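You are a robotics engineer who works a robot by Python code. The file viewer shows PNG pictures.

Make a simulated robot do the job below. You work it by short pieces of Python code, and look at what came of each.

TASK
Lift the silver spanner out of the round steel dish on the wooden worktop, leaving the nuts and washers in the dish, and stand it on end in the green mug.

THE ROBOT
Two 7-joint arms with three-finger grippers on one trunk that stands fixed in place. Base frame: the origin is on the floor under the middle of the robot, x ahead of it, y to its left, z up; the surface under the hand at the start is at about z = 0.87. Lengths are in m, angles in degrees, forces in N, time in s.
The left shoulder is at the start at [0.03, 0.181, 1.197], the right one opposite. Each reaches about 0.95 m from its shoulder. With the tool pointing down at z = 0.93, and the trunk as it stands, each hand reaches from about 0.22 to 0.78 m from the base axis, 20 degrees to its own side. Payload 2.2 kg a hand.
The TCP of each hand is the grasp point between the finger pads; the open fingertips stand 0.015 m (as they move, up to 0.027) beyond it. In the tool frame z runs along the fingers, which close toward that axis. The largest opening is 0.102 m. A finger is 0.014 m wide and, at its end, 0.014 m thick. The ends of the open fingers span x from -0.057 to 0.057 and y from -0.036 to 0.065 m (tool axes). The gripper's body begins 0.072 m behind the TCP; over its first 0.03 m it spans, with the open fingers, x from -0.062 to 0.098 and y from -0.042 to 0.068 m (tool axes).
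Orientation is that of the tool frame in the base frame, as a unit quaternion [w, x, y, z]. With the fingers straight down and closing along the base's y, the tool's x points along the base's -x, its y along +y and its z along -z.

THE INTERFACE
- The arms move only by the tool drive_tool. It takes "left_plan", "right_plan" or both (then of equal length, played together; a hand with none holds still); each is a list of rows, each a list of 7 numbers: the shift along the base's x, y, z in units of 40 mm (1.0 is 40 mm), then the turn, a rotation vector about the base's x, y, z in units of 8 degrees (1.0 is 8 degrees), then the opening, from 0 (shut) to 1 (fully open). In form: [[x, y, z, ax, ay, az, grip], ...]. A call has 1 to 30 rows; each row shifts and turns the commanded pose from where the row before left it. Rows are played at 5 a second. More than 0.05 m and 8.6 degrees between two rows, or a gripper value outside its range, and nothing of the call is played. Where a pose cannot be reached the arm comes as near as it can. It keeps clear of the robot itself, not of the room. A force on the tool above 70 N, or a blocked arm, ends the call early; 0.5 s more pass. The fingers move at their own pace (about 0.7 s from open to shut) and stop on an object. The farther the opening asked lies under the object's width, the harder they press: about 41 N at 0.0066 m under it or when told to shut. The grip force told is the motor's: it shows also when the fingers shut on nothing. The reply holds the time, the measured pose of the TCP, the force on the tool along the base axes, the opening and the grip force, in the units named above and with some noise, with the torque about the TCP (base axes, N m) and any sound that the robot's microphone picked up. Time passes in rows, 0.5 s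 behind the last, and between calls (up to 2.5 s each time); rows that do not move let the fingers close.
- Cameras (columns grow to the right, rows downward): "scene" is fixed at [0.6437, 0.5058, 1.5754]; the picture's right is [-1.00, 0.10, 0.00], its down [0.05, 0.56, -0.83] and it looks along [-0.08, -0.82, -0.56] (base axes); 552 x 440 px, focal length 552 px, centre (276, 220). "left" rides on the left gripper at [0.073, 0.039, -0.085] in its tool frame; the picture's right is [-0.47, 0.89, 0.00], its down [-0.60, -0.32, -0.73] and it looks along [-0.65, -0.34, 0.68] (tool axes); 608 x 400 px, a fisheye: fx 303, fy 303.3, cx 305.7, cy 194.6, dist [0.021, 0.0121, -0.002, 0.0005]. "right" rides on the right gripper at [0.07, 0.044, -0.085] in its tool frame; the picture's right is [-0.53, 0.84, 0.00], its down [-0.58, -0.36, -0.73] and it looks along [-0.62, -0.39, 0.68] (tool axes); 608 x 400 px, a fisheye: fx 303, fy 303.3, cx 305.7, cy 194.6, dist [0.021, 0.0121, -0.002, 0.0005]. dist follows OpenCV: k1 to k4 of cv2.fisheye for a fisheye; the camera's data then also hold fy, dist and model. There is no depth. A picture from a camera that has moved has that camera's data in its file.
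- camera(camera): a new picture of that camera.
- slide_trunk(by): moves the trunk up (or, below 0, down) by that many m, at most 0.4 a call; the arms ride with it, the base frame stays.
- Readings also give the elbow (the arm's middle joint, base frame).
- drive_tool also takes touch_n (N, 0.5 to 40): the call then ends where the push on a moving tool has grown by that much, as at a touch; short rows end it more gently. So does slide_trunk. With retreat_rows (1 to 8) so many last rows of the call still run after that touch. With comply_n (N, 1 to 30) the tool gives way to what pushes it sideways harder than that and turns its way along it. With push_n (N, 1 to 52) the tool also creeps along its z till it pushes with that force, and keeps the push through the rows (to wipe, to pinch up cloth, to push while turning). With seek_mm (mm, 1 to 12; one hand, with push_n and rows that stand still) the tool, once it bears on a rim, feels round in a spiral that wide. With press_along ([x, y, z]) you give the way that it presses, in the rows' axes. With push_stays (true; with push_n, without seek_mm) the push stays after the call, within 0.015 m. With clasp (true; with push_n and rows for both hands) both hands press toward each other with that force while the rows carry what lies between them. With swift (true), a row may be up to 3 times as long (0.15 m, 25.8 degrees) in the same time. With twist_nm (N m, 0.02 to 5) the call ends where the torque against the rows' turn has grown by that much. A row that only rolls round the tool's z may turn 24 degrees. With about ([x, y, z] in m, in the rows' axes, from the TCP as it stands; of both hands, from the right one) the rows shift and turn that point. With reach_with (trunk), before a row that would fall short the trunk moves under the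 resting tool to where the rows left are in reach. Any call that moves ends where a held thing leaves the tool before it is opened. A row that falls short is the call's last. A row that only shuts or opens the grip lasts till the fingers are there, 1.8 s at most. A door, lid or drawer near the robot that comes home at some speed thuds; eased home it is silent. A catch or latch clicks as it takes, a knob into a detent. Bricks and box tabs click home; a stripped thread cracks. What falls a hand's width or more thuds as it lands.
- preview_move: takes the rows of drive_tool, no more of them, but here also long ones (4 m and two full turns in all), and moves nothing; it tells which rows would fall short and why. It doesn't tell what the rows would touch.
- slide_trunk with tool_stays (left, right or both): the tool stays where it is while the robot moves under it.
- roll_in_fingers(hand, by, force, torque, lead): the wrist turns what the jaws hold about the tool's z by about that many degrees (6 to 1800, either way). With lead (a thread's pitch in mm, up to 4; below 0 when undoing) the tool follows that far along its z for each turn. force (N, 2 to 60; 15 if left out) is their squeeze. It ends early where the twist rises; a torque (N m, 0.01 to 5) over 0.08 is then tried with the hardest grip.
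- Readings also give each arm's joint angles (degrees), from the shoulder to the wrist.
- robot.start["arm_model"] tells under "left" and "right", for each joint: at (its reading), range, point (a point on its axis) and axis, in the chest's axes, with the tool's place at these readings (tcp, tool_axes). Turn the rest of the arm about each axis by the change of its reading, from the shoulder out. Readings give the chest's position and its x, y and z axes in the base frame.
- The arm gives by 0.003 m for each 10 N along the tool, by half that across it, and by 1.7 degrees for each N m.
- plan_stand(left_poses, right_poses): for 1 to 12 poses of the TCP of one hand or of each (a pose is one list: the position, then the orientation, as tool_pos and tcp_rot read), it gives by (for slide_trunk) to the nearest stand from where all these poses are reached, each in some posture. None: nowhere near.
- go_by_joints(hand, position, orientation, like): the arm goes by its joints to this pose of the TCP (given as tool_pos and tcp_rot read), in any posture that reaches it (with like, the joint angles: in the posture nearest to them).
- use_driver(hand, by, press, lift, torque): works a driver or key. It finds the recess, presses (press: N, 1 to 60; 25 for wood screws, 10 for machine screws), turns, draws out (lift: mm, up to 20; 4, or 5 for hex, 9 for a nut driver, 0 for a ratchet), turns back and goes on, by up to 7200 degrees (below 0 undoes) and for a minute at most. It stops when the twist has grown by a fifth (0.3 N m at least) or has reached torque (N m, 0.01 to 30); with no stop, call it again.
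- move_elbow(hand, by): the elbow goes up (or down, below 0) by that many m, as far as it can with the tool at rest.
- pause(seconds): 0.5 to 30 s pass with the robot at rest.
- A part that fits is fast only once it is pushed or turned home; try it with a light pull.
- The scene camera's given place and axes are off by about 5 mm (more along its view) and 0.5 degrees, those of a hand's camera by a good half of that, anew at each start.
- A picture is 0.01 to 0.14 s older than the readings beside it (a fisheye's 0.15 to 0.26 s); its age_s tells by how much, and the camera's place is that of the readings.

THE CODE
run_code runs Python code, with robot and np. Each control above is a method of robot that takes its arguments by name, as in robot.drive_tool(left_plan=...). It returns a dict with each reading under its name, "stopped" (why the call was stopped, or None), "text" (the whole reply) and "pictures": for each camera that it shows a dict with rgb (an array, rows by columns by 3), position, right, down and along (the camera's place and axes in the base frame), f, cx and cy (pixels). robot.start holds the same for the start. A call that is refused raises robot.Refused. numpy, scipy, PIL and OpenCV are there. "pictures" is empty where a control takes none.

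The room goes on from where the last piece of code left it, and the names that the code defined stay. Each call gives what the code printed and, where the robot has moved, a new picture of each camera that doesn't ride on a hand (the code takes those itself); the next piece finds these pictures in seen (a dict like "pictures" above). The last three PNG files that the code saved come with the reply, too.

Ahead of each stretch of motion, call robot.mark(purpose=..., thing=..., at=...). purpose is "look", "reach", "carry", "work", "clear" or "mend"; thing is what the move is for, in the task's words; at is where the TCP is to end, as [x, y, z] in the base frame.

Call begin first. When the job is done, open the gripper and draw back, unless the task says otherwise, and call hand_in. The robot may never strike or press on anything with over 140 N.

Request:
begin()

```text
The code runs in /workdir/runs/start0.
time_s: 0.0
left_tool_pos: [0.6318, 0.094, 1.2842]
left_tcp_rot: [-0.001, 0.0, 1.0, 0.002]
left_force: [0.7, -0.5, 0.6]
left_torque: [-0.02, 0.01, -0.02]
left_gripper_width: 0.1001
left_grip_force: 0.1
left_joint angles: [-17.6, 44.9, -5.8, 54.3, -19.1, 92.5, 17.7]
left_elbow: [0.2954, 0.1886, 1.4652]
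right_tool_pos: [0.4647, -0.4953, 1.2782]
right_tcp_rot: [-0.001, 0.001, 1.0, 0.001]
right_force: [0.0, -0.3, 0.2]
right_torque: [0.01, 0.01, 0.0]
right_gripper_width: 0.0998
right_grip_force: 0.0
right_joint angles: [23.2, 8.8, 9.8, 69.1, -18.4, 84.3, -22.7]
right_elbow: [0.145, -0.3472, 1.5062]
trunk travel left (down, up): [-0.281, 0.259]
chest position: [0.0036, -0.0023, 1.1962]
chest axes: [[1.0, -0.0004, -0.0033], [0.0004, 1.0, 0.0012], [0.0033, -0.0013, 1.0]]
at 0 s; pictures: scene
```

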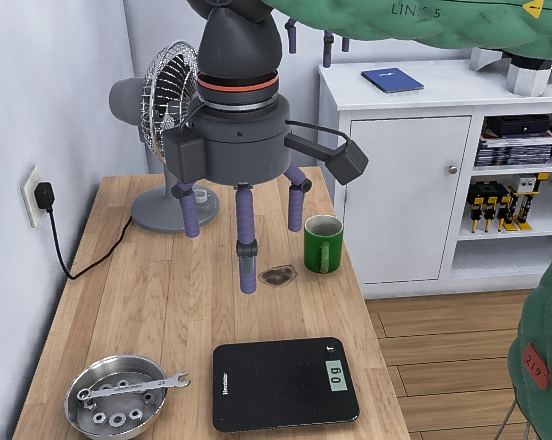

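```python
from PIL import Image
import cv2
print(robot.start.keys())
print(robot.start["arm_model"])
P={}
for c in ["scene","left","right"]:
    r=robot.camera(camera=c)
    p=r["pictures"][c]
    P[c]=p
    print(c,{k:v for k,v in p.items() if k!="rgb"})
    im=Image.fromarray(p["rgb"]); im=im.resize((im.width*2,im.height*2),Image.LANCZOS); im.save(f"{c}0.png")
```

```text
dict_keys(['stopped', 'text', 'time_s', 'left_tool_pos', 'left_tcp_rot', 'left_force', 'left_torque', 'left_gripper_width', 'left_grip_force', 'left_joint angles', 'left_elbow', 'right_tool_pos', 'right_tcp_rot', 'right_force', 'right_torque', 'right_gripper_width', 'right_grip_force', 'right_joint angles', 'right_elbow', 'trunk travel left (down, up)', 'chest position', 'chest axes', 'pictures', 'arm_model'])
{'left': {'at': [-17.59, 44.92, -5.76, 54.33, -19.13, 92.53, 17.71], 'range': [[-129.0, 129.0], [-84.0, 118.0], [-26.0, 95.0], [2.0, 147.0], [-164.0, 164.0], [-115.0, 115.0], [-172.0, 172.0]], 'point': [[0.0266, 0.1251, -0.1561], [0.0261, 0.1827, 0.0012], [0.1517, 0.1908, 0.1398], [0.292, 0.1906, 0.2694], [0.3993, 0.1694, 0.3108], [0.6229, 0.0979, 0.3224], [0.6233, 0.0978, 0.2524]], 'axis': [[-0.0031, 0.3441, 0.939], [0.3033, 0.895, -0.327], [0.3033, 0.895, -0.327], [0.3033, 0.895, -0.327], [-0.9513, 0.3042, -0.0497], [0.3046, 0.9525, 0.0002], [-0.0054, 0.0015, 1.0]], 'slides': [False, False, False, False, False, False, False], 'tcp': [0.6241, 0.0975, 0.0939], 'tool_axes': [[-1.0, 0.0004, -0.0054], [0.0004, 1.0, -0.0015], [0.0054, -0.0015, -1.0]]}, 'right': {'at': [23.24, 8.81, 9.82, 69.08, -18.41, 84.27, -22.68], 'range': [[-129.0, 129.0], [-84.0, 118.0], [-26.0, 95.0], [2.0, 147.0], [-164.0, 164.0], [-115.0, 115.0], [-172.0, 172.0]], 'point': [[0.0266, -0.1225, -0.1558], [0.0261, -0.1797, 0.0017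], [0.0519, -0.2536, 0.1717], [0.1395, -0.3456, 0.3144], [0.2396, -0.4005, 0.3399], [0.4554, -0.4908, 0.3178], [0.4558, -0.4909, 0.2478]], 'axis': [[0.0031, 0.3417, -0.9398], [0.3935, 0.8636, 0.3153], [0.3935, 0.8636, 0.3153], [0.3935, 0.8636, 0.3153], [0.9185, -0.3841, -0.0941], [0.3859, 0.9225, 0.0008], [0.0056, -0.0014, -1.0]], 'slides': [False, False, False, False, False, False, False], 'tcp': [0.4567, -0.4911, 0.0893], 'tool_axes': [[-1.0, 0.0004, -0.0056], [0.0004, 1.0, -0.0014], [0.0056, -0.0014, -1.0]]}}
scene {'position': array([0.6437, 0.5058, 1.5754]), 'right': array([-0.9952,  0.0977,  0.    ]), 'down': array([ 0.0547,  0.557 , -0.8287]), 'along': array([-0.081 , -0.8247, -0.5597]), 'f': 551.7, 'cx': 276.0, 'cy': 220.0, 'age_s': 0.1}
left {'position': array([0.5586, 0.131 , 1.3712]), 'right': array([4.655e-01, 8.851e-01, 6.000e-04]), 'down': array([ 0.6047, -0.3185,  0.73  ]), 'along': array([ 0.6462, -0.3394, -0.6835]), 'f': 303.0, 'cx': 305.7, 'cy': 194.6, 'fy': 303.3, 'dist': array([ 0.021 ,  0.0121, -0.002 ,  0.0005]), 'model': 'fisheye', 'age_s': 0.2}
right {'position': array([ 0.3968, -0.4505,  1.365 ]), 'right': array([ 5.346e-01,  8.451e-01, -2.000e-04]), 'down': array([ 0.5779, -0.3654,  0.7296]), 'along': array([ 0.6166, -0.3901, -0.6838]), 'f': 303.0, 'cx': 305.7, 'cy': 194.6, 'fy': 303.3, 'dist': array([ 0.021 ,  0.0121, -0.002 ,  0.0005]), 'model': 'fisheye', 'age_s': 0.243}
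at 0 s; pictures: scene0.png, left0.png, right0.png
```

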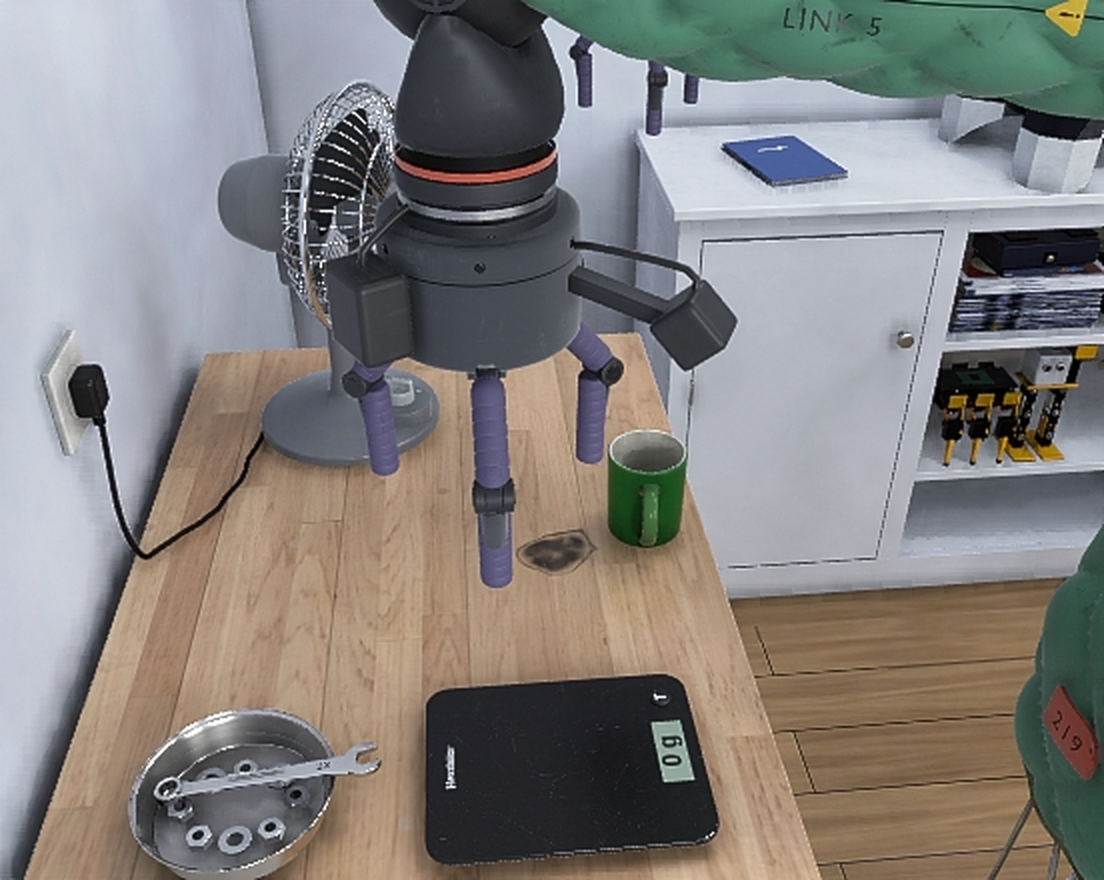

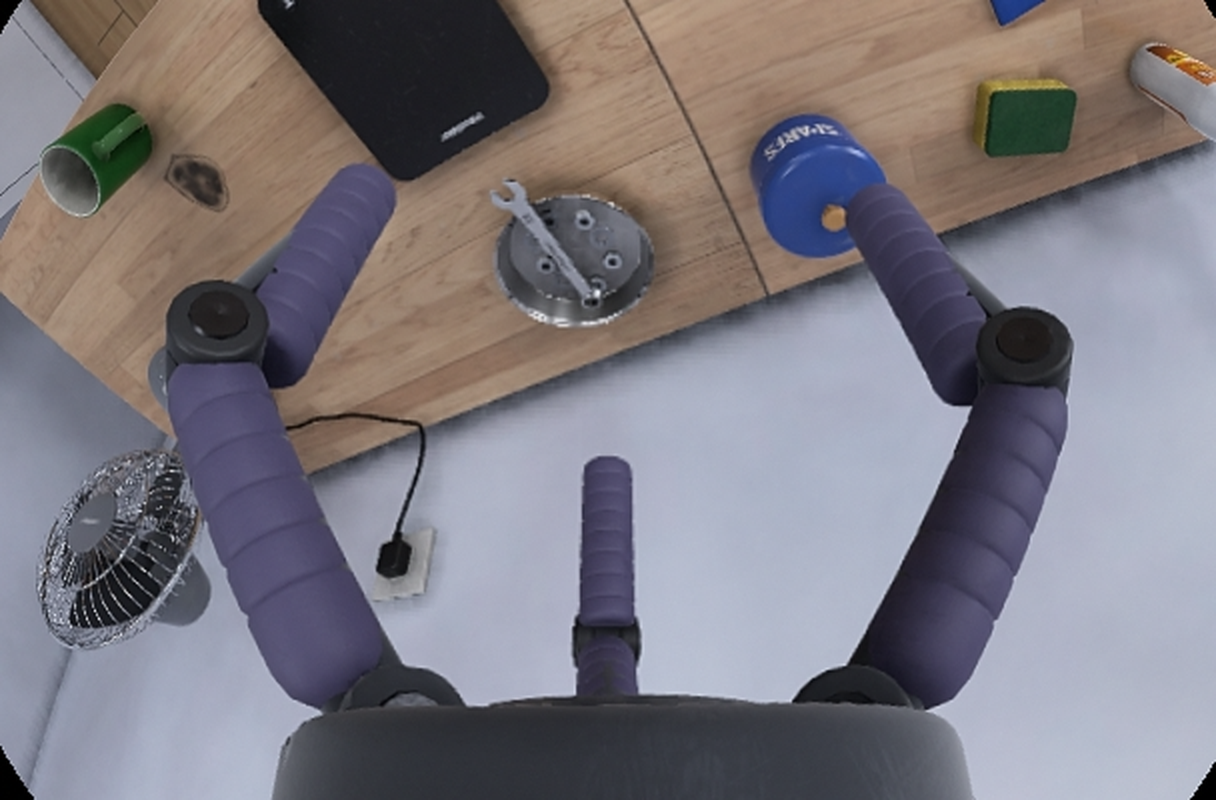

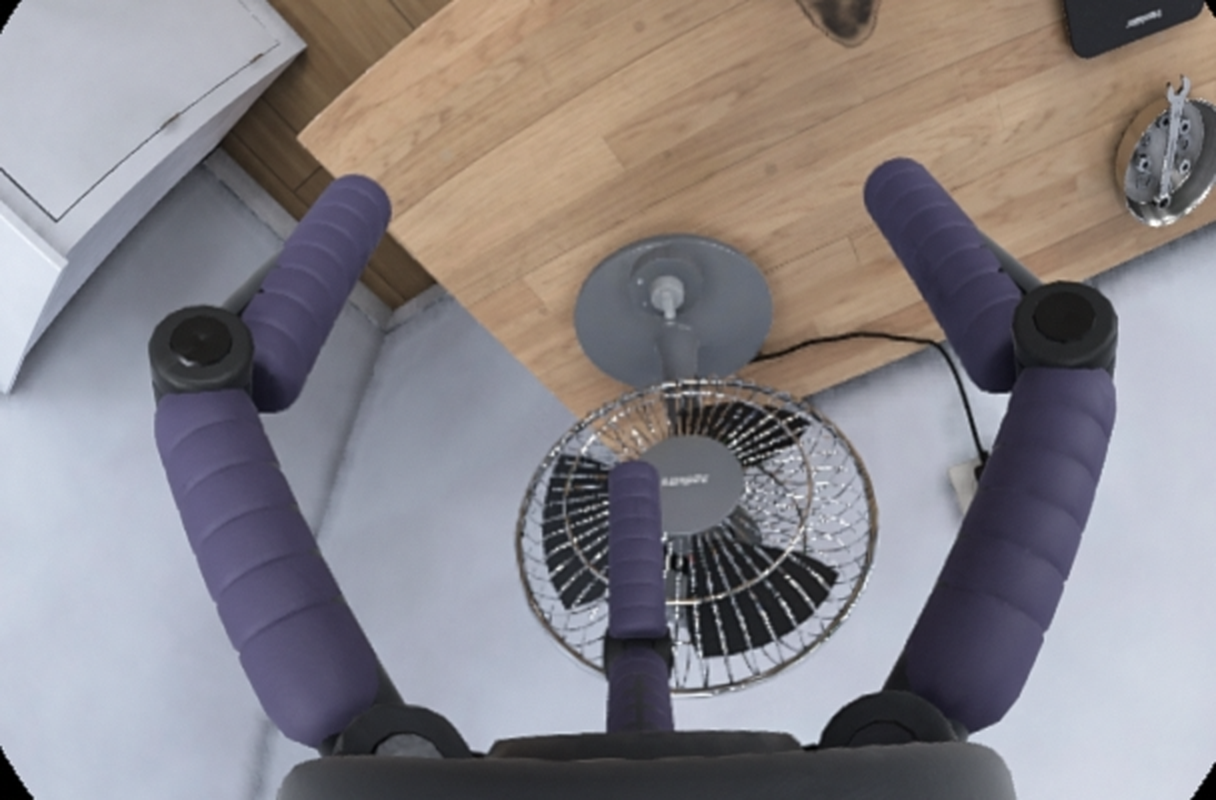

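```python
from scipy.spatial.transform import Rotation as Rot
from PIL import ImageDraw
def ray(p,u,v):
    if p.get("model")=="fisheye":
        K=np.array([[p["f"],0,p["cx"]],[0,p["fy"],p["cy"]],[0,0,1.]])
        xd=(u-p["cx"])/p["f"]; yd=(v-p["cy"])/p["fy"]; td=np.hypot(xd,yd); k=p["dist"]; t=td
        for _ in range(30): t=td/(1+k[0]*t**2+k[1]*t**4+k[2]*t**6+k[3]*t**8)
        d=np.array([xd/td*np.sin(t),yd/td*np.sin(t),np.cos(t)])
    else:
        d=np.array([(u-p["cx"])/p["f"],(v-p["cy"])/p["f"],1.])
    d=d[0]*p["right"]+d[1]*p["down"]+d[2]*p["along"]
    return np.array(p["position"]),d/np.linalg.norm(d)
def proj(p,X):
    d=np.array(X)-p["position"]; x,y,z=d@p["right"],d@p["down"],d@p["along"]
    if p.get("model")=="fisheye":
        r=np.hypot(x,y); t=np.arctan2(r,z); k=p["dist"]; td=t*(1+k[0]*t**2+k[1]*t**4+k[2]*t**6+k[3]*t**8)
        return np.stack([p["cx"]+p["f"]*td*x/r,p["cy"]+p["fy"]*td*y/r],-1)
    return np.stack([p["cx"]+p["f"]*x/z,p["cy"]+p["f"]*y/z],-1)
def onz(p,u,v,z):
    o,d=ray(p,u,v); return o+d*(z-o[2])/d[2]
def tri(*obs):
    A=np.zeros((3,3)); b=np.zeros(3); rs=[ray(*o) for o in obs]
    for o,d in rs:
        M=np.eye(3)-np.outer(d,d); A+=M; b+=M@o
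    X=np.linalg.solve(A,b)
    return X,[round(float(np.linalg.norm(np.cross(X-o,d))),4) for o,d in rs]
def crop(p,box,s,name,marks=(),grid=10):
    im=Image.fromarray(p["rgb"]).crop(box); im=im.resize((im.width*s,im.height*s),Image.BICUBIC)
    d=ImageDraw.Draw(im)
    for u in range((box[0]//grid+1)*grid,box[2],grid):
        x=(u-box[0]+.5)*s; d.line([x,0,x,8],fill=(255,255,0)); d.text((x-8,9),str(u),fill=(255,255,0))
    for v in range((box[1]//grid+1)*grid,box[3],grid):
        y=(v-box[1]+.5)*s; d.line([0,y,8,y],fill=(255,255,0)); d.text((10,y-5),str(v),fill=(255,255,0))
    for X in marks:
        u,v=proj(p,X); x=(u-box[0]+.5)*s; y=(v-box[1]+.5)*s; d.ellipse([x-2,y-2,x+2,y+2],fill=(255,0,0))
    im.save(name)
def avgpic(c,n=6):
    ps=[robot.camera(camera=c)["pictures"][c] for _ in range(n)]
    p=dict(ps[-1]); p["rgb"]=np.mean([q["rgb"].astype(float) for q in ps],0).round().astype(np.uint8)
    for k in ["position","right","down","along"]: p[k]=np.mean([q[k] for q in ps],0)
    return p
crop(P["scene"],(55,340,205,440),7,"a.png")
crop(P["left"],(235,80,340,170),9,"b.png")
crop(P["right"],(545,28,608,120),9,"c.png")
```

```text
at 0 s; pictures: a.png, b.png, c.png
```

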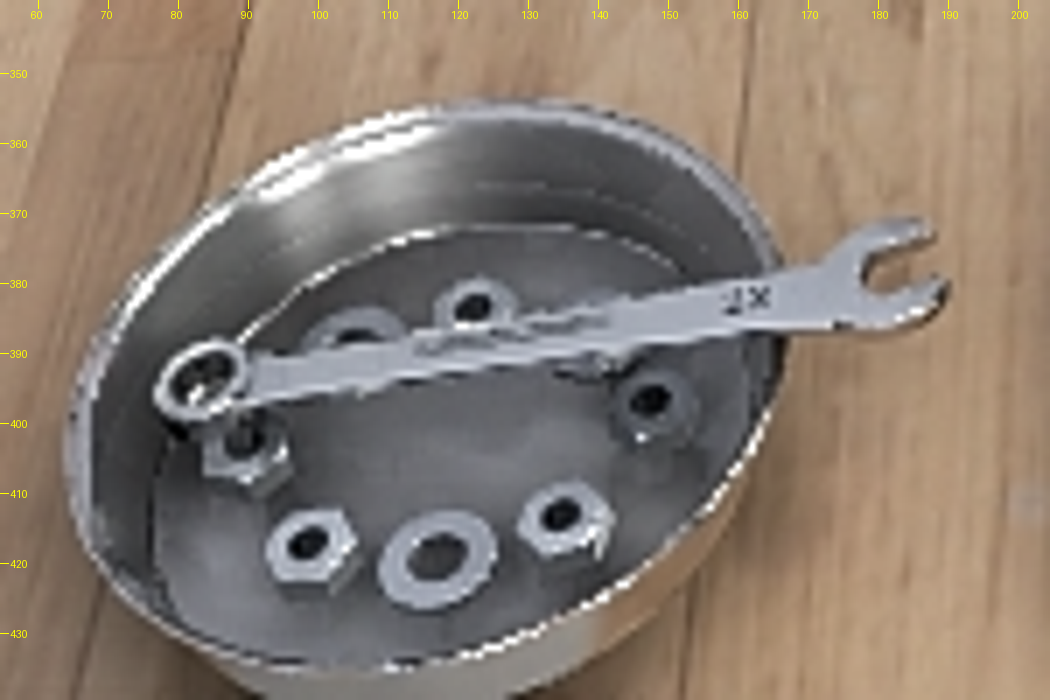

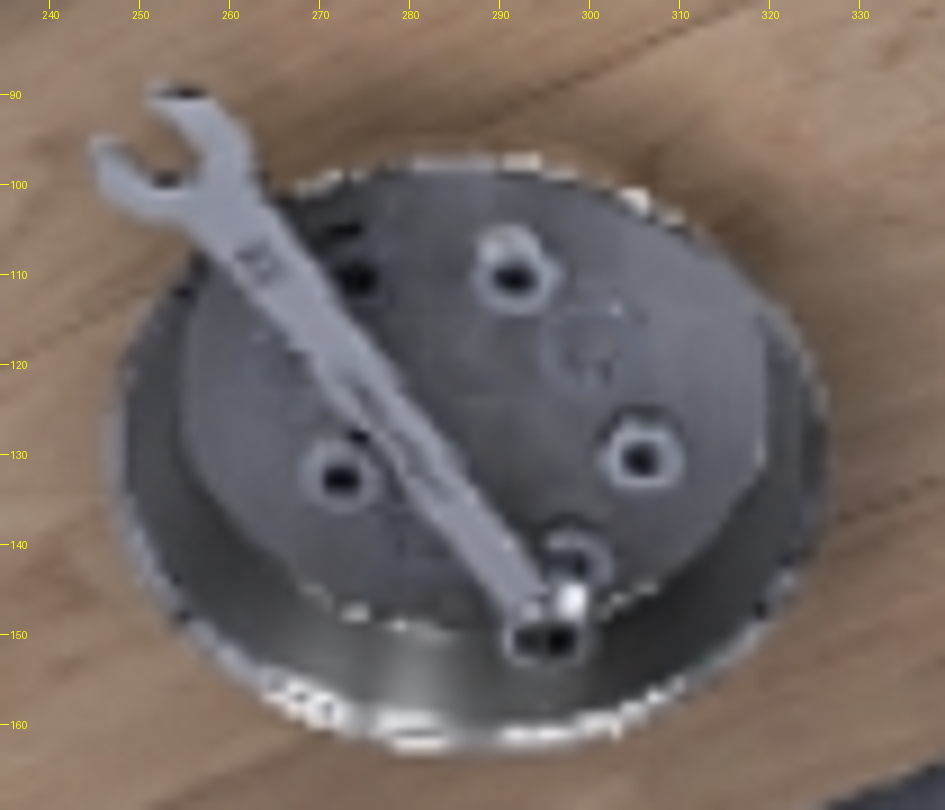

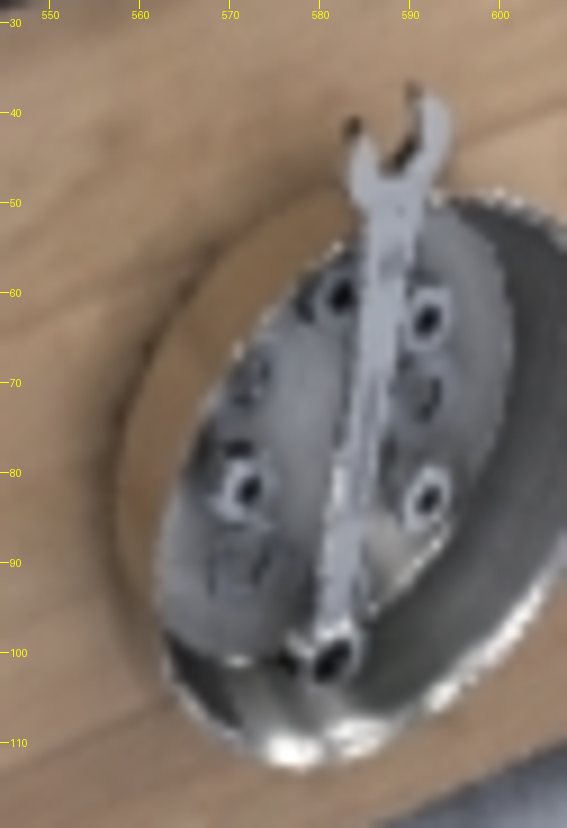

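```python
S,L,R_=P["scene"],P["left"],P["right"]
np.set_printoptions(precision=4,suppress=True)
pts={"ring":[(S,83.2,393.8),(L,295,150.3),(R_,581.3,100.8)],
"throat":[(S,177.5,378.7),(L,255.8,99),(R_,588.2,47)],
"jaw -y":[(S,187.5,371.7),(L,245.3,95.3),(R_,583.8,42.5)],
"jaw +y":[(S,189.3,380),(L,251.7,90.5),(R_,591,38.3)],
"nutA":[(S,122.2,383.5),(L,272.3,132.7),(R_,571.8,81.7)],
"nutB":[(S,147.5,396.5),(L,274,110.5),(R_,582.5,60.3)],
"nutC":[(S,134.8,413),(L,291.6,110.4),(R_,592,63)],
"nutD":[(S,98.3,417.2),(L,305.7,130.5),(R_,592,83)],
"nutE":[(S,89,402.3),(L,298,142.5)]}
for k,o in pts.items(): print(k,tri(*o),tri(*o[:2]))
crop(S,(290,205,360,285),10,"a.png")
crop(L,(10,40,90,120),10,"b.png")
```

```text
ring (array([ 0.8781, -0.0579,  0.9033]), [0.0033, 0.0026, 0.0018]) (array([ 0.8805, -0.0616,  0.8968]), [0.0024, 0.0024])
throat (array([ 0.7374, -0.0556,  0.9216]), [0.0026, 0.0015, 0.0016]) (array([ 0.7378, -0.0579,  0.9174]), [0.0017, 0.0017])
jaw -y (array([ 0.7231, -0.0672,  0.922 ]), [0.0026, 0.0013, 0.0022]) (array([ 0.7232, -0.0698,  0.9172]), [0.0014, 0.0014])
jaw +y (array([ 0.7195, -0.0505,  0.9242]), [0.0033, 0.0026, 0.0017]) (array([ 0.7207, -0.0553,  0.916 ]), [0.0022, 0.0022])
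nutA (array([ 0.8252, -0.0789,  0.8944]), [0.0032, 0.0025, 0.0013]) (array([ 0.8271, -0.0826,  0.8883]), [0.0024, 0.0024])
nutB (array([ 0.7837, -0.0494,  0.8956]), [0.003, 0.0028, 0.001]) (array([ 0.7858, -0.0536,  0.8885]), [0.0023, 0.0023])
nutC (array([ 0.7995, -0.0219,  0.8952]), [0.0029, 0.0024, 0.0014]) (array([ 0.8013, -0.0253,  0.8886]), [0.002, 0.002])
nutD (array([ 0.8511, -0.0201,  0.895 ]), [0.0029, 0.0025, 0.0014]) (array([ 0.8534, -0.0235,  0.8884]), [0.0021, 0.0021])
nutE (array([ 0.8708, -0.0498,  0.8904]), [0.0019, 0.0019]) (array([ 0.8708, -0.0498,  0.8904]), [0.0019, 0.0019])
at 0 s; pictures: a.png, b.png
```

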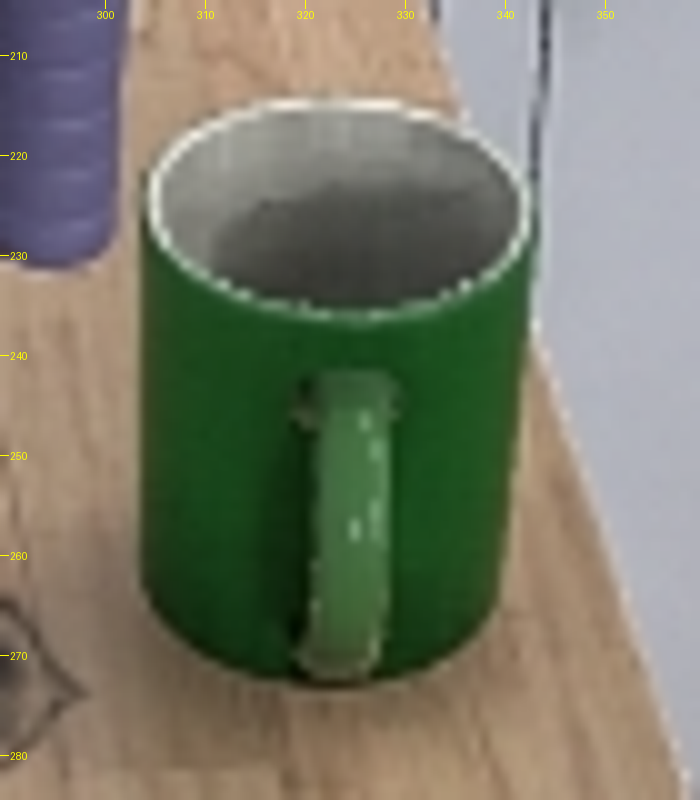

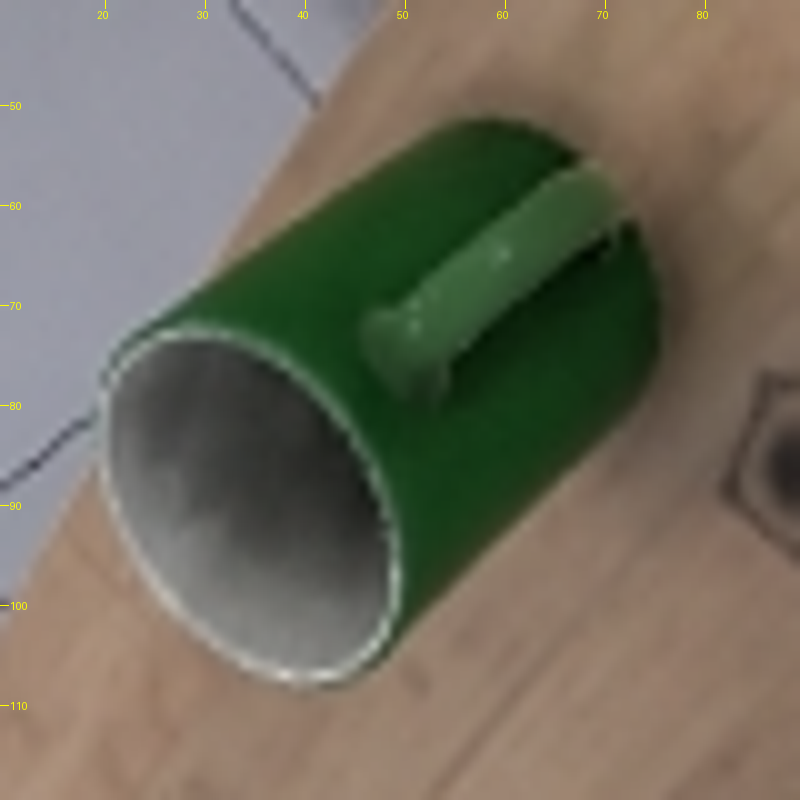

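```python
from scipy.optimize import least_squares
print("mug rim",tri((S,323.5,225.4),(L,34.6,89.8)))
def circfit(obs,x0):
    def f(x):
        r=[]
        for p,uv in obs:
            for u,v in uv:
                X=onz(p,u,v,x[2]); r.append(np.hypot(*(X[:2]-x[:2]))-x[3])
        return r
    s=least_squares(f,x0); return s.x,np.round(s.fun,4)
mugS=[(304.5,224),(323,214.7),(342.3,225),(325,236.2),(310,232.7),(336,232.8),(310,217.7),(336,217.7)]
mugL=[(20,80),(29,72.3),(40,77),(47,87),(49.3,98),(41,107.5),(30,103),(22,92)]
print(circfit([(S,mugS),(L,mugL)],[.46,-.38,.96,.04]))
dishS=[(64,405),(68,388),(80,373),(100,359.5),(125,354),(150,359),(162,371),(166.7,385),(160,406),(140,425),(110,435.5),(80,430.5),(68,420)]
dishL=[(246.5,128),(250,114),(270,99),(287,96.5),(305,101),(320,114),(326.5,131),(320,149),(305,160),(287,163),(265,158),(251,145)]
print(circfit([(S,dishS),(L,dishL)],[.82,-.05,.91,.08]))
for z in (0.87,0.88):
    print(z,"mug base front",onz(S,322,273,z), "scale corners",[onz(S,*uv,z+.02) for uv in [(213,345),(340,337),(360,420),(214,430)]])
    print("table back edge",onz(S,103,177,z),onz(S,15,438,z),"front",onz(S,320,167,z),onz(S,411,438,z))
    print("fan base",onz(S,175,206,z+0.01),onz(R_,337,156,z+0.01))
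print("knot",tri((S,278,275.5),(L,98,91)))
print("fan hub",tri((L,46,260),(R_,343,241)))
```

```text
mug rim (array([ 0.4537, -0.4337,  0.9186]), [0.0025, 0.0025])
(array([ 0.4522, -0.4435,  0.9124,  0.041 ]), array([-0.0036, -0.002 ,  0.0017,  0.0006, -0.0012, -0.0012, -0.0047,
        0.0007, -0.0004, -0.0014,  0.0002,  0.0008,  0.0024,  0.0045,
        0.0032,  0.0004]))
(array([ 0.8292, -0.0519,  0.9064,  0.0746]), array([-0.0023, -0.0029, -0.004 , -0.0027, -0.0024, -0.0008, -0.0008,
        0.0012,  0.0017,  0.0016,  0.0011, -0.0002, -0.0008, -0.0001,
        0.0005, -0.0008, -0.0008, -0.0012, -0.0022,  0.0002,  0.002 ,
        0.0038,  0.0036,  0.0043,  0.002 ]))
0.87 mug base front [ 0.4686 -0.3361  0.87  ] scale corners [array([ 0.685 , -0.1449,  0.89  ]), array([ 0.4714, -0.1421,  0.89  ]), array([0.4742, 0.0214, 0.89  ]), array([0.6842, 0.0174, 0.89  ])]
table back edge [ 0.9668 -0.7747  0.87  ] [ 0.9708 -0.0117  0.87  ] front [ 0.4003 -0.7731  0.87  ] [0.4028 0.0441 0.87  ]
fan base [ 0.7725 -0.6002  0.88  ] [ 0.7699 -0.6097  0.88  ]
0.88 mug base front [ 0.4711 -0.3242  0.88  ] scale corners [array([ 0.6844, -0.1354,  0.9   ]), array([ 0.4739, -0.1327,  0.9   ]), array([0.4767, 0.0284, 0.9   ]), array([0.6836, 0.0245, 0.9   ])]
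table back edge [ 0.9623 -0.7565  0.88  ] [ 0.9662 -0.0044  0.88  ] front [ 0.4038 -0.755   0.88  ] [0.4063 0.0506 0.88  ]
fan base [ 0.7707 -0.5843  0.89  ] [ 0.7622 -0.6064  0.89  ]
knot (array([ 0.5563, -0.3737,  0.8421]), [0.0038, 0.0038])
fan hub (array([ 0.7041, -0.5864,  1.1357]), [0.0019, 0.0019])
at 0 s; pictures: none, as the robot has not moved
```

```python
def q2R(q): return Rot.from_quat([q[1],q[2],q[3],q[0]])
def R2q(R): x,y,z,w=R.as_quat(); return [w,x,y,z]
Rdown=q2R([0,0,1,0])
def Ry(a): return Rot.from_euler('y',a,degrees=True)
def Rz(a): return Rot.from_euler('z',a,degrees=True)
def Rx(a): return Rot.from_euler('x',a,degrees=True)
def rows_from(poses):
    rows=[]
    for (p0,R0,_),(p1,R1,g) in zip(poses[:-1],poses[1:]):
        rows.append([*map(float,(np.array(p1)-p0)/0.04),*map(float,(R1*R0.inv()).as_rotvec(degrees=True)/8),float(g)])
    return rows
st=robot.start
p0=np.array(st["right_tool_pos"]); R0=q2R(st["right_tcp_rot"])
for t in (12,15,18):
    Rg=Ry(-t)*Rdown; zg=Rg.apply([0,0,1]); pg=np.array([0.79,-0.06,0.92])
    poses=[(p0,R0,1),(pg-0.14*zg,Rg,.33),(pg,Rg,.33)]
    print(t,zg,robot.preview_move(right_plan=rows_from(poses))["text"])
t=16
Rg=Ry(-t)*Rdown; zg=Rg.apply([0,0,1])
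for yaw in (-70,-90,-110):
    Rp=Rz(yaw)*Ry(83-15)*Rg
    poses=[(p0,R0,1),(pg-0.14*zg,Rg,.33),(pg,Rg,.33),(pg+[-.03,0,.1],Rg,.3),(np.array([.46,-.38,1.10]),Rp,.3),(np.array([.46,-.38,0.98]),Rp,.3)]
    print(yaw,Rp.apply([0,0,1]),robot.preview_move(right_plan=rows_from(poses))["text"])
A0={c:avgpic(c,6) for c in ["scene","left","right"]}
print(robot.camera(camera="right").keys())
Image.fromarray(A0["scene"]["rgb"]).resize((1104,880),Image.BICUBIC).save("a.png")
```

```text
12 [ 0.2079  0.     -0.9781] every row is in reach
15 [ 0.2588  0.     -0.9659] every row is in reach
18 [ 0.309   0.     -0.9511] every row is in reach
-70 [-0.2695  0.7405 -0.6157] every row is in reach
-90 [-0.      0.788  -0.6157] every row is in reach
-110 [ 0.2695  0.7405 -0.6157] every row is in reach
dict_keys(['stopped', 'text', 'taken', 'pictures'])
at 0 s; pictures: scene, a.png
```

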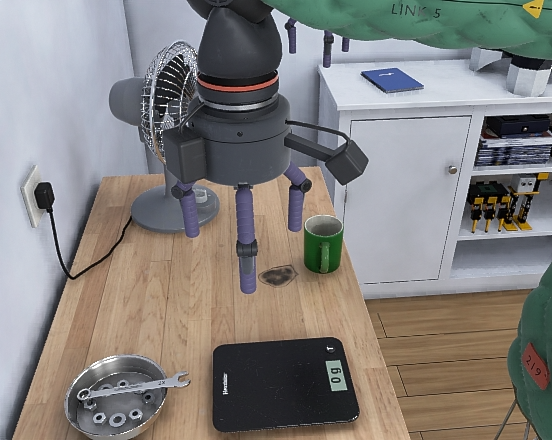

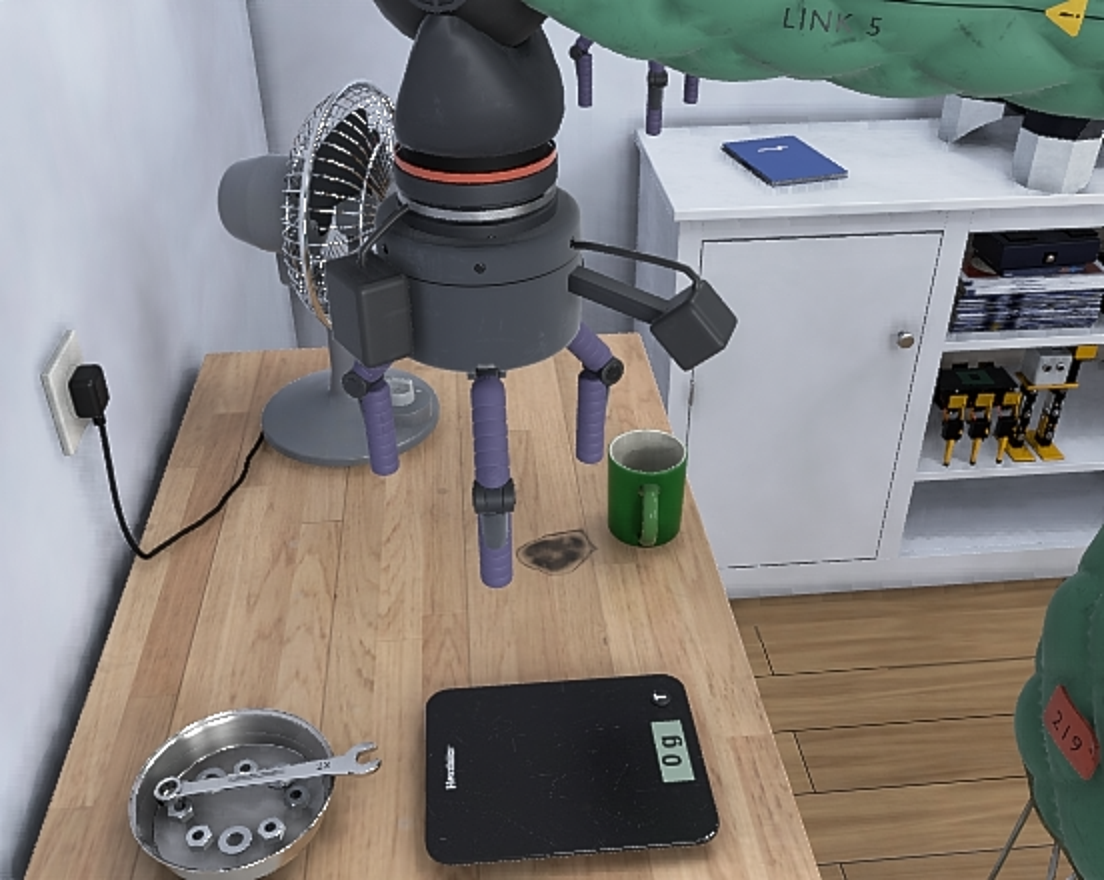

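```python
from scipy.spatial.transform import Slerp
from math import comb
def bez(C,s):
    n=len(C)-1; return sum(comb(n,i)*s**i*(1-s)**(n-i)*np.array(C[i],float) for i in range(n+1))
def ease(s): return 0.5-0.5*np.cos(np.pi*np.clip(s,0,1))
def path(C,Ra,Rb,ga,gb,n,rs=(0,1),gs=(0,1)):
    ss=np.linspace(0,1,400); X=np.array([bez(C,s) for s in ss]); l=np.r_[0,np.cumsum(np.linalg.norm(np.diff(X,axis=0),axis=1))]; l/=l[-1]
    sl=Slerp([0,1],Rot.concatenate([Ra,Rb])); out=[]
    for i in range(n+1):
        t=i/n; s=np.interp(ease(t),l,ss)
        out.append((bez(C,s),sl(ease((t-rs[0])/(rs[1]-rs[0]))),ga+(gb-ga)*np.clip((t-gs[0])/(gs[1]-gs[0]),0,1)))
    return out
def show(r):
    print("stopped",r["stopped"])
    for k in ["time_s","right_tool_pos","right_tcp_rot","right_force","right_torque","right_gripper_width","right_grip_force","right_joint angles","right_elbow","left_tool_pos","chest position"]: print(k,r.get(k))
Rg=Ry(-13)*Rdown; zg=Rg.apply([0,0,1]); pg=np.array([0.788,-0.061,0.925])
p1=pg-0.12*zg
poses=path([p0,p0+[.12,.18,-.04],p1-0.09*zg+[-.02,-.03,0],p1],R0,Rg,1,0.33,20,gs=(.2,.8))
rows=rows_from(poses)
print(np.max(np.linalg.norm(np.array(rows)[:,:3],axis=1))*.04, robot.preview_move(right_plan=rows)["text"])
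robot.mark(purpose="reach",thing="silver spanner",at=[float(x) for x in pg])
r1=robot.drive_tool(right_plan=rows); cmd=poses[-1]
print(r1["text"])
A1={c:avgpic(c,6) for c in ["scene","left","right"]}
Image.fromarray(A1["right"]["rgb"]).resize((1216,800),Image.BICUBIC).save("a.png")
Image.fromarray(A1["left"]["rgb"]).resize((1216,800),Image.BICUBIC).save("b.png")
```

```text
0.04592086433786899 every row is in reach
time_s: 5.3
left_tool_pos: [0.6319, 0.0957, 1.2848]
left_tcp_rot: [-0.001, 0.0, 1.0, 0.002]
left_force: [0.1, 0.1, 0.2]
left_torque: [0.01, 0.01, 0.02]
left_gripper_width: 0.1001
left_grip_force: 0.1
left_joint angles: [-17.7, 44.6, -5.7, 54.7, -19.2, 92.5, 17.8]
left_elbow: [0.2954, 0.189, 1.4661]
right_tool_pos: [0.7601, -0.0571, 1.045]
right_tcp_rot: [0.113, 0.001, 0.994, -0.004]
right_force: [-0.2, 0.5, 0.5]
right_torque: [-0.03, -0.02, 0.01]
right_gripper_width: 0.0321
right_grip_force: 0.1
right_joint angles: [-12.0, 59.9, 12.6, 38.4, -25.5, 62.1, 20.3]
right_elbow: [0.3721, -0.1507, 1.3271]
right joints allow a turn about the tool's z of: [150.0, -190.0]
trunk travel left (down, up): [-0.281, 0.259]
chest position: [0.0046, -0.0012, 1.1952]
chest axes: [[1.0, 0.0, -0.0042], [0.0, 1.0, -0.0001], [0.0042, 0.0001, 1.0]]
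at 5 s; pictures: scene, a.png, b.png
```

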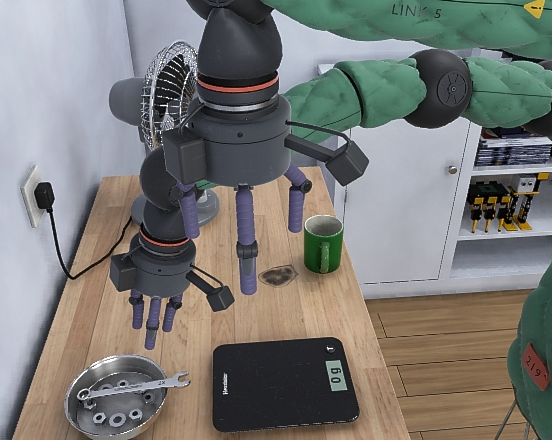

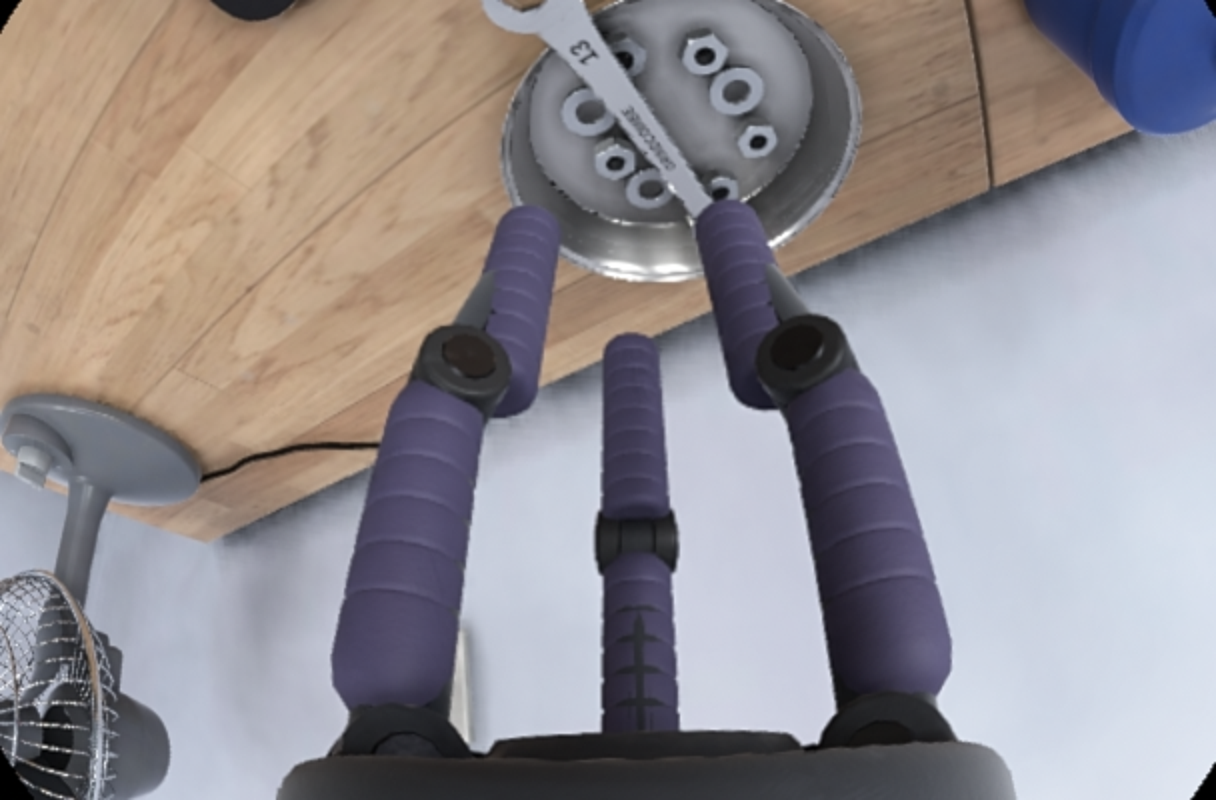

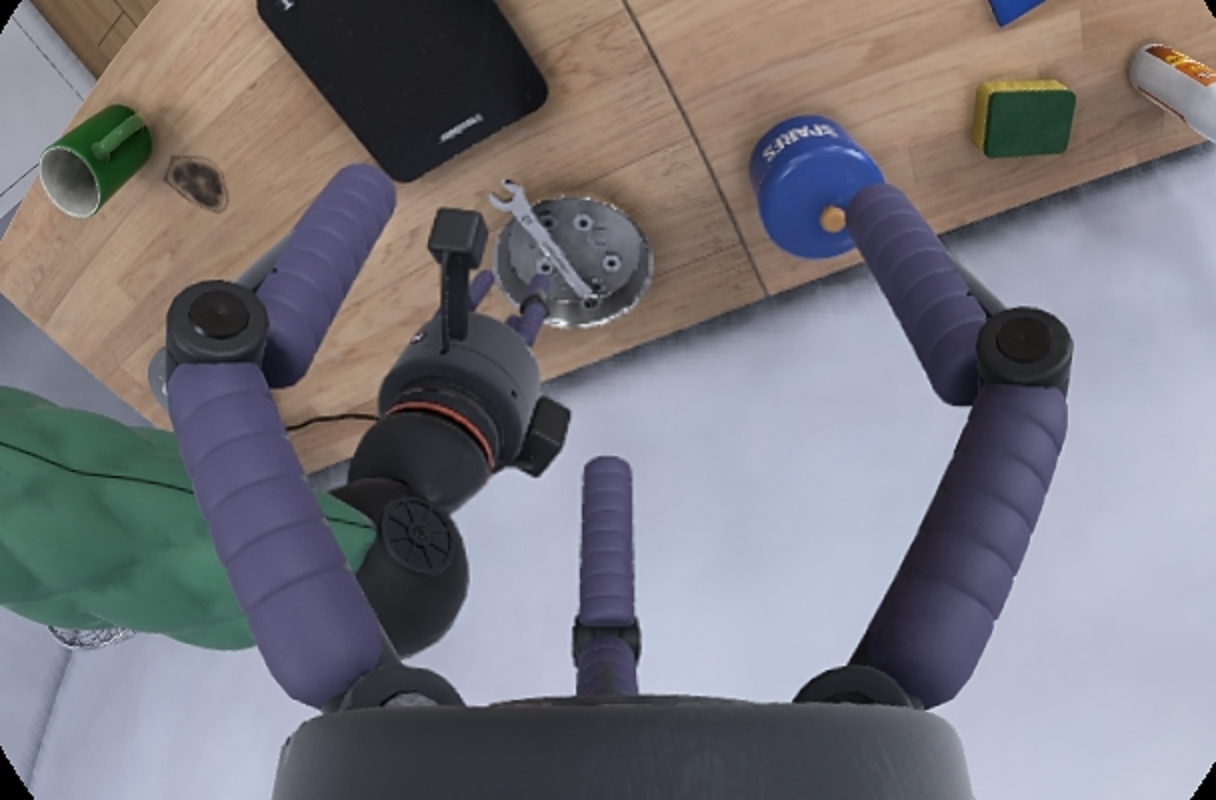

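```python
crop(A1["right"],(235,0,440,190),6,"a.png")
crop(A1["scene"],(55,285,205,440),7,"b.png")
crop(A1["left"],(205,80,340,190),8,"c.png")
print({k:v for k,v in A1["right"].items() if k!="rgb"})
print(robot.camera(camera="right")["text"])
```

```text
{'position': array([ 0.6748, -0.0145,  1.1112]), 'right': array([0.5227, 0.8448, 0.1144]), 'down': array([ 0.3967, -0.3597,  0.8445]), 'along': array([ 0.7546, -0.3961, -0.5232]), 'f': 303.0, 'cx': 305.7, 'cy': 194.6, 'fy': 303.3, 'dist': array([ 0.021 ,  0.0121, -0.002 ,  0.0005]), 'model': 'fisheye', 'age_s': 0.239}
taken
at 5 s; pictures: a.png, b.png, c.png
```

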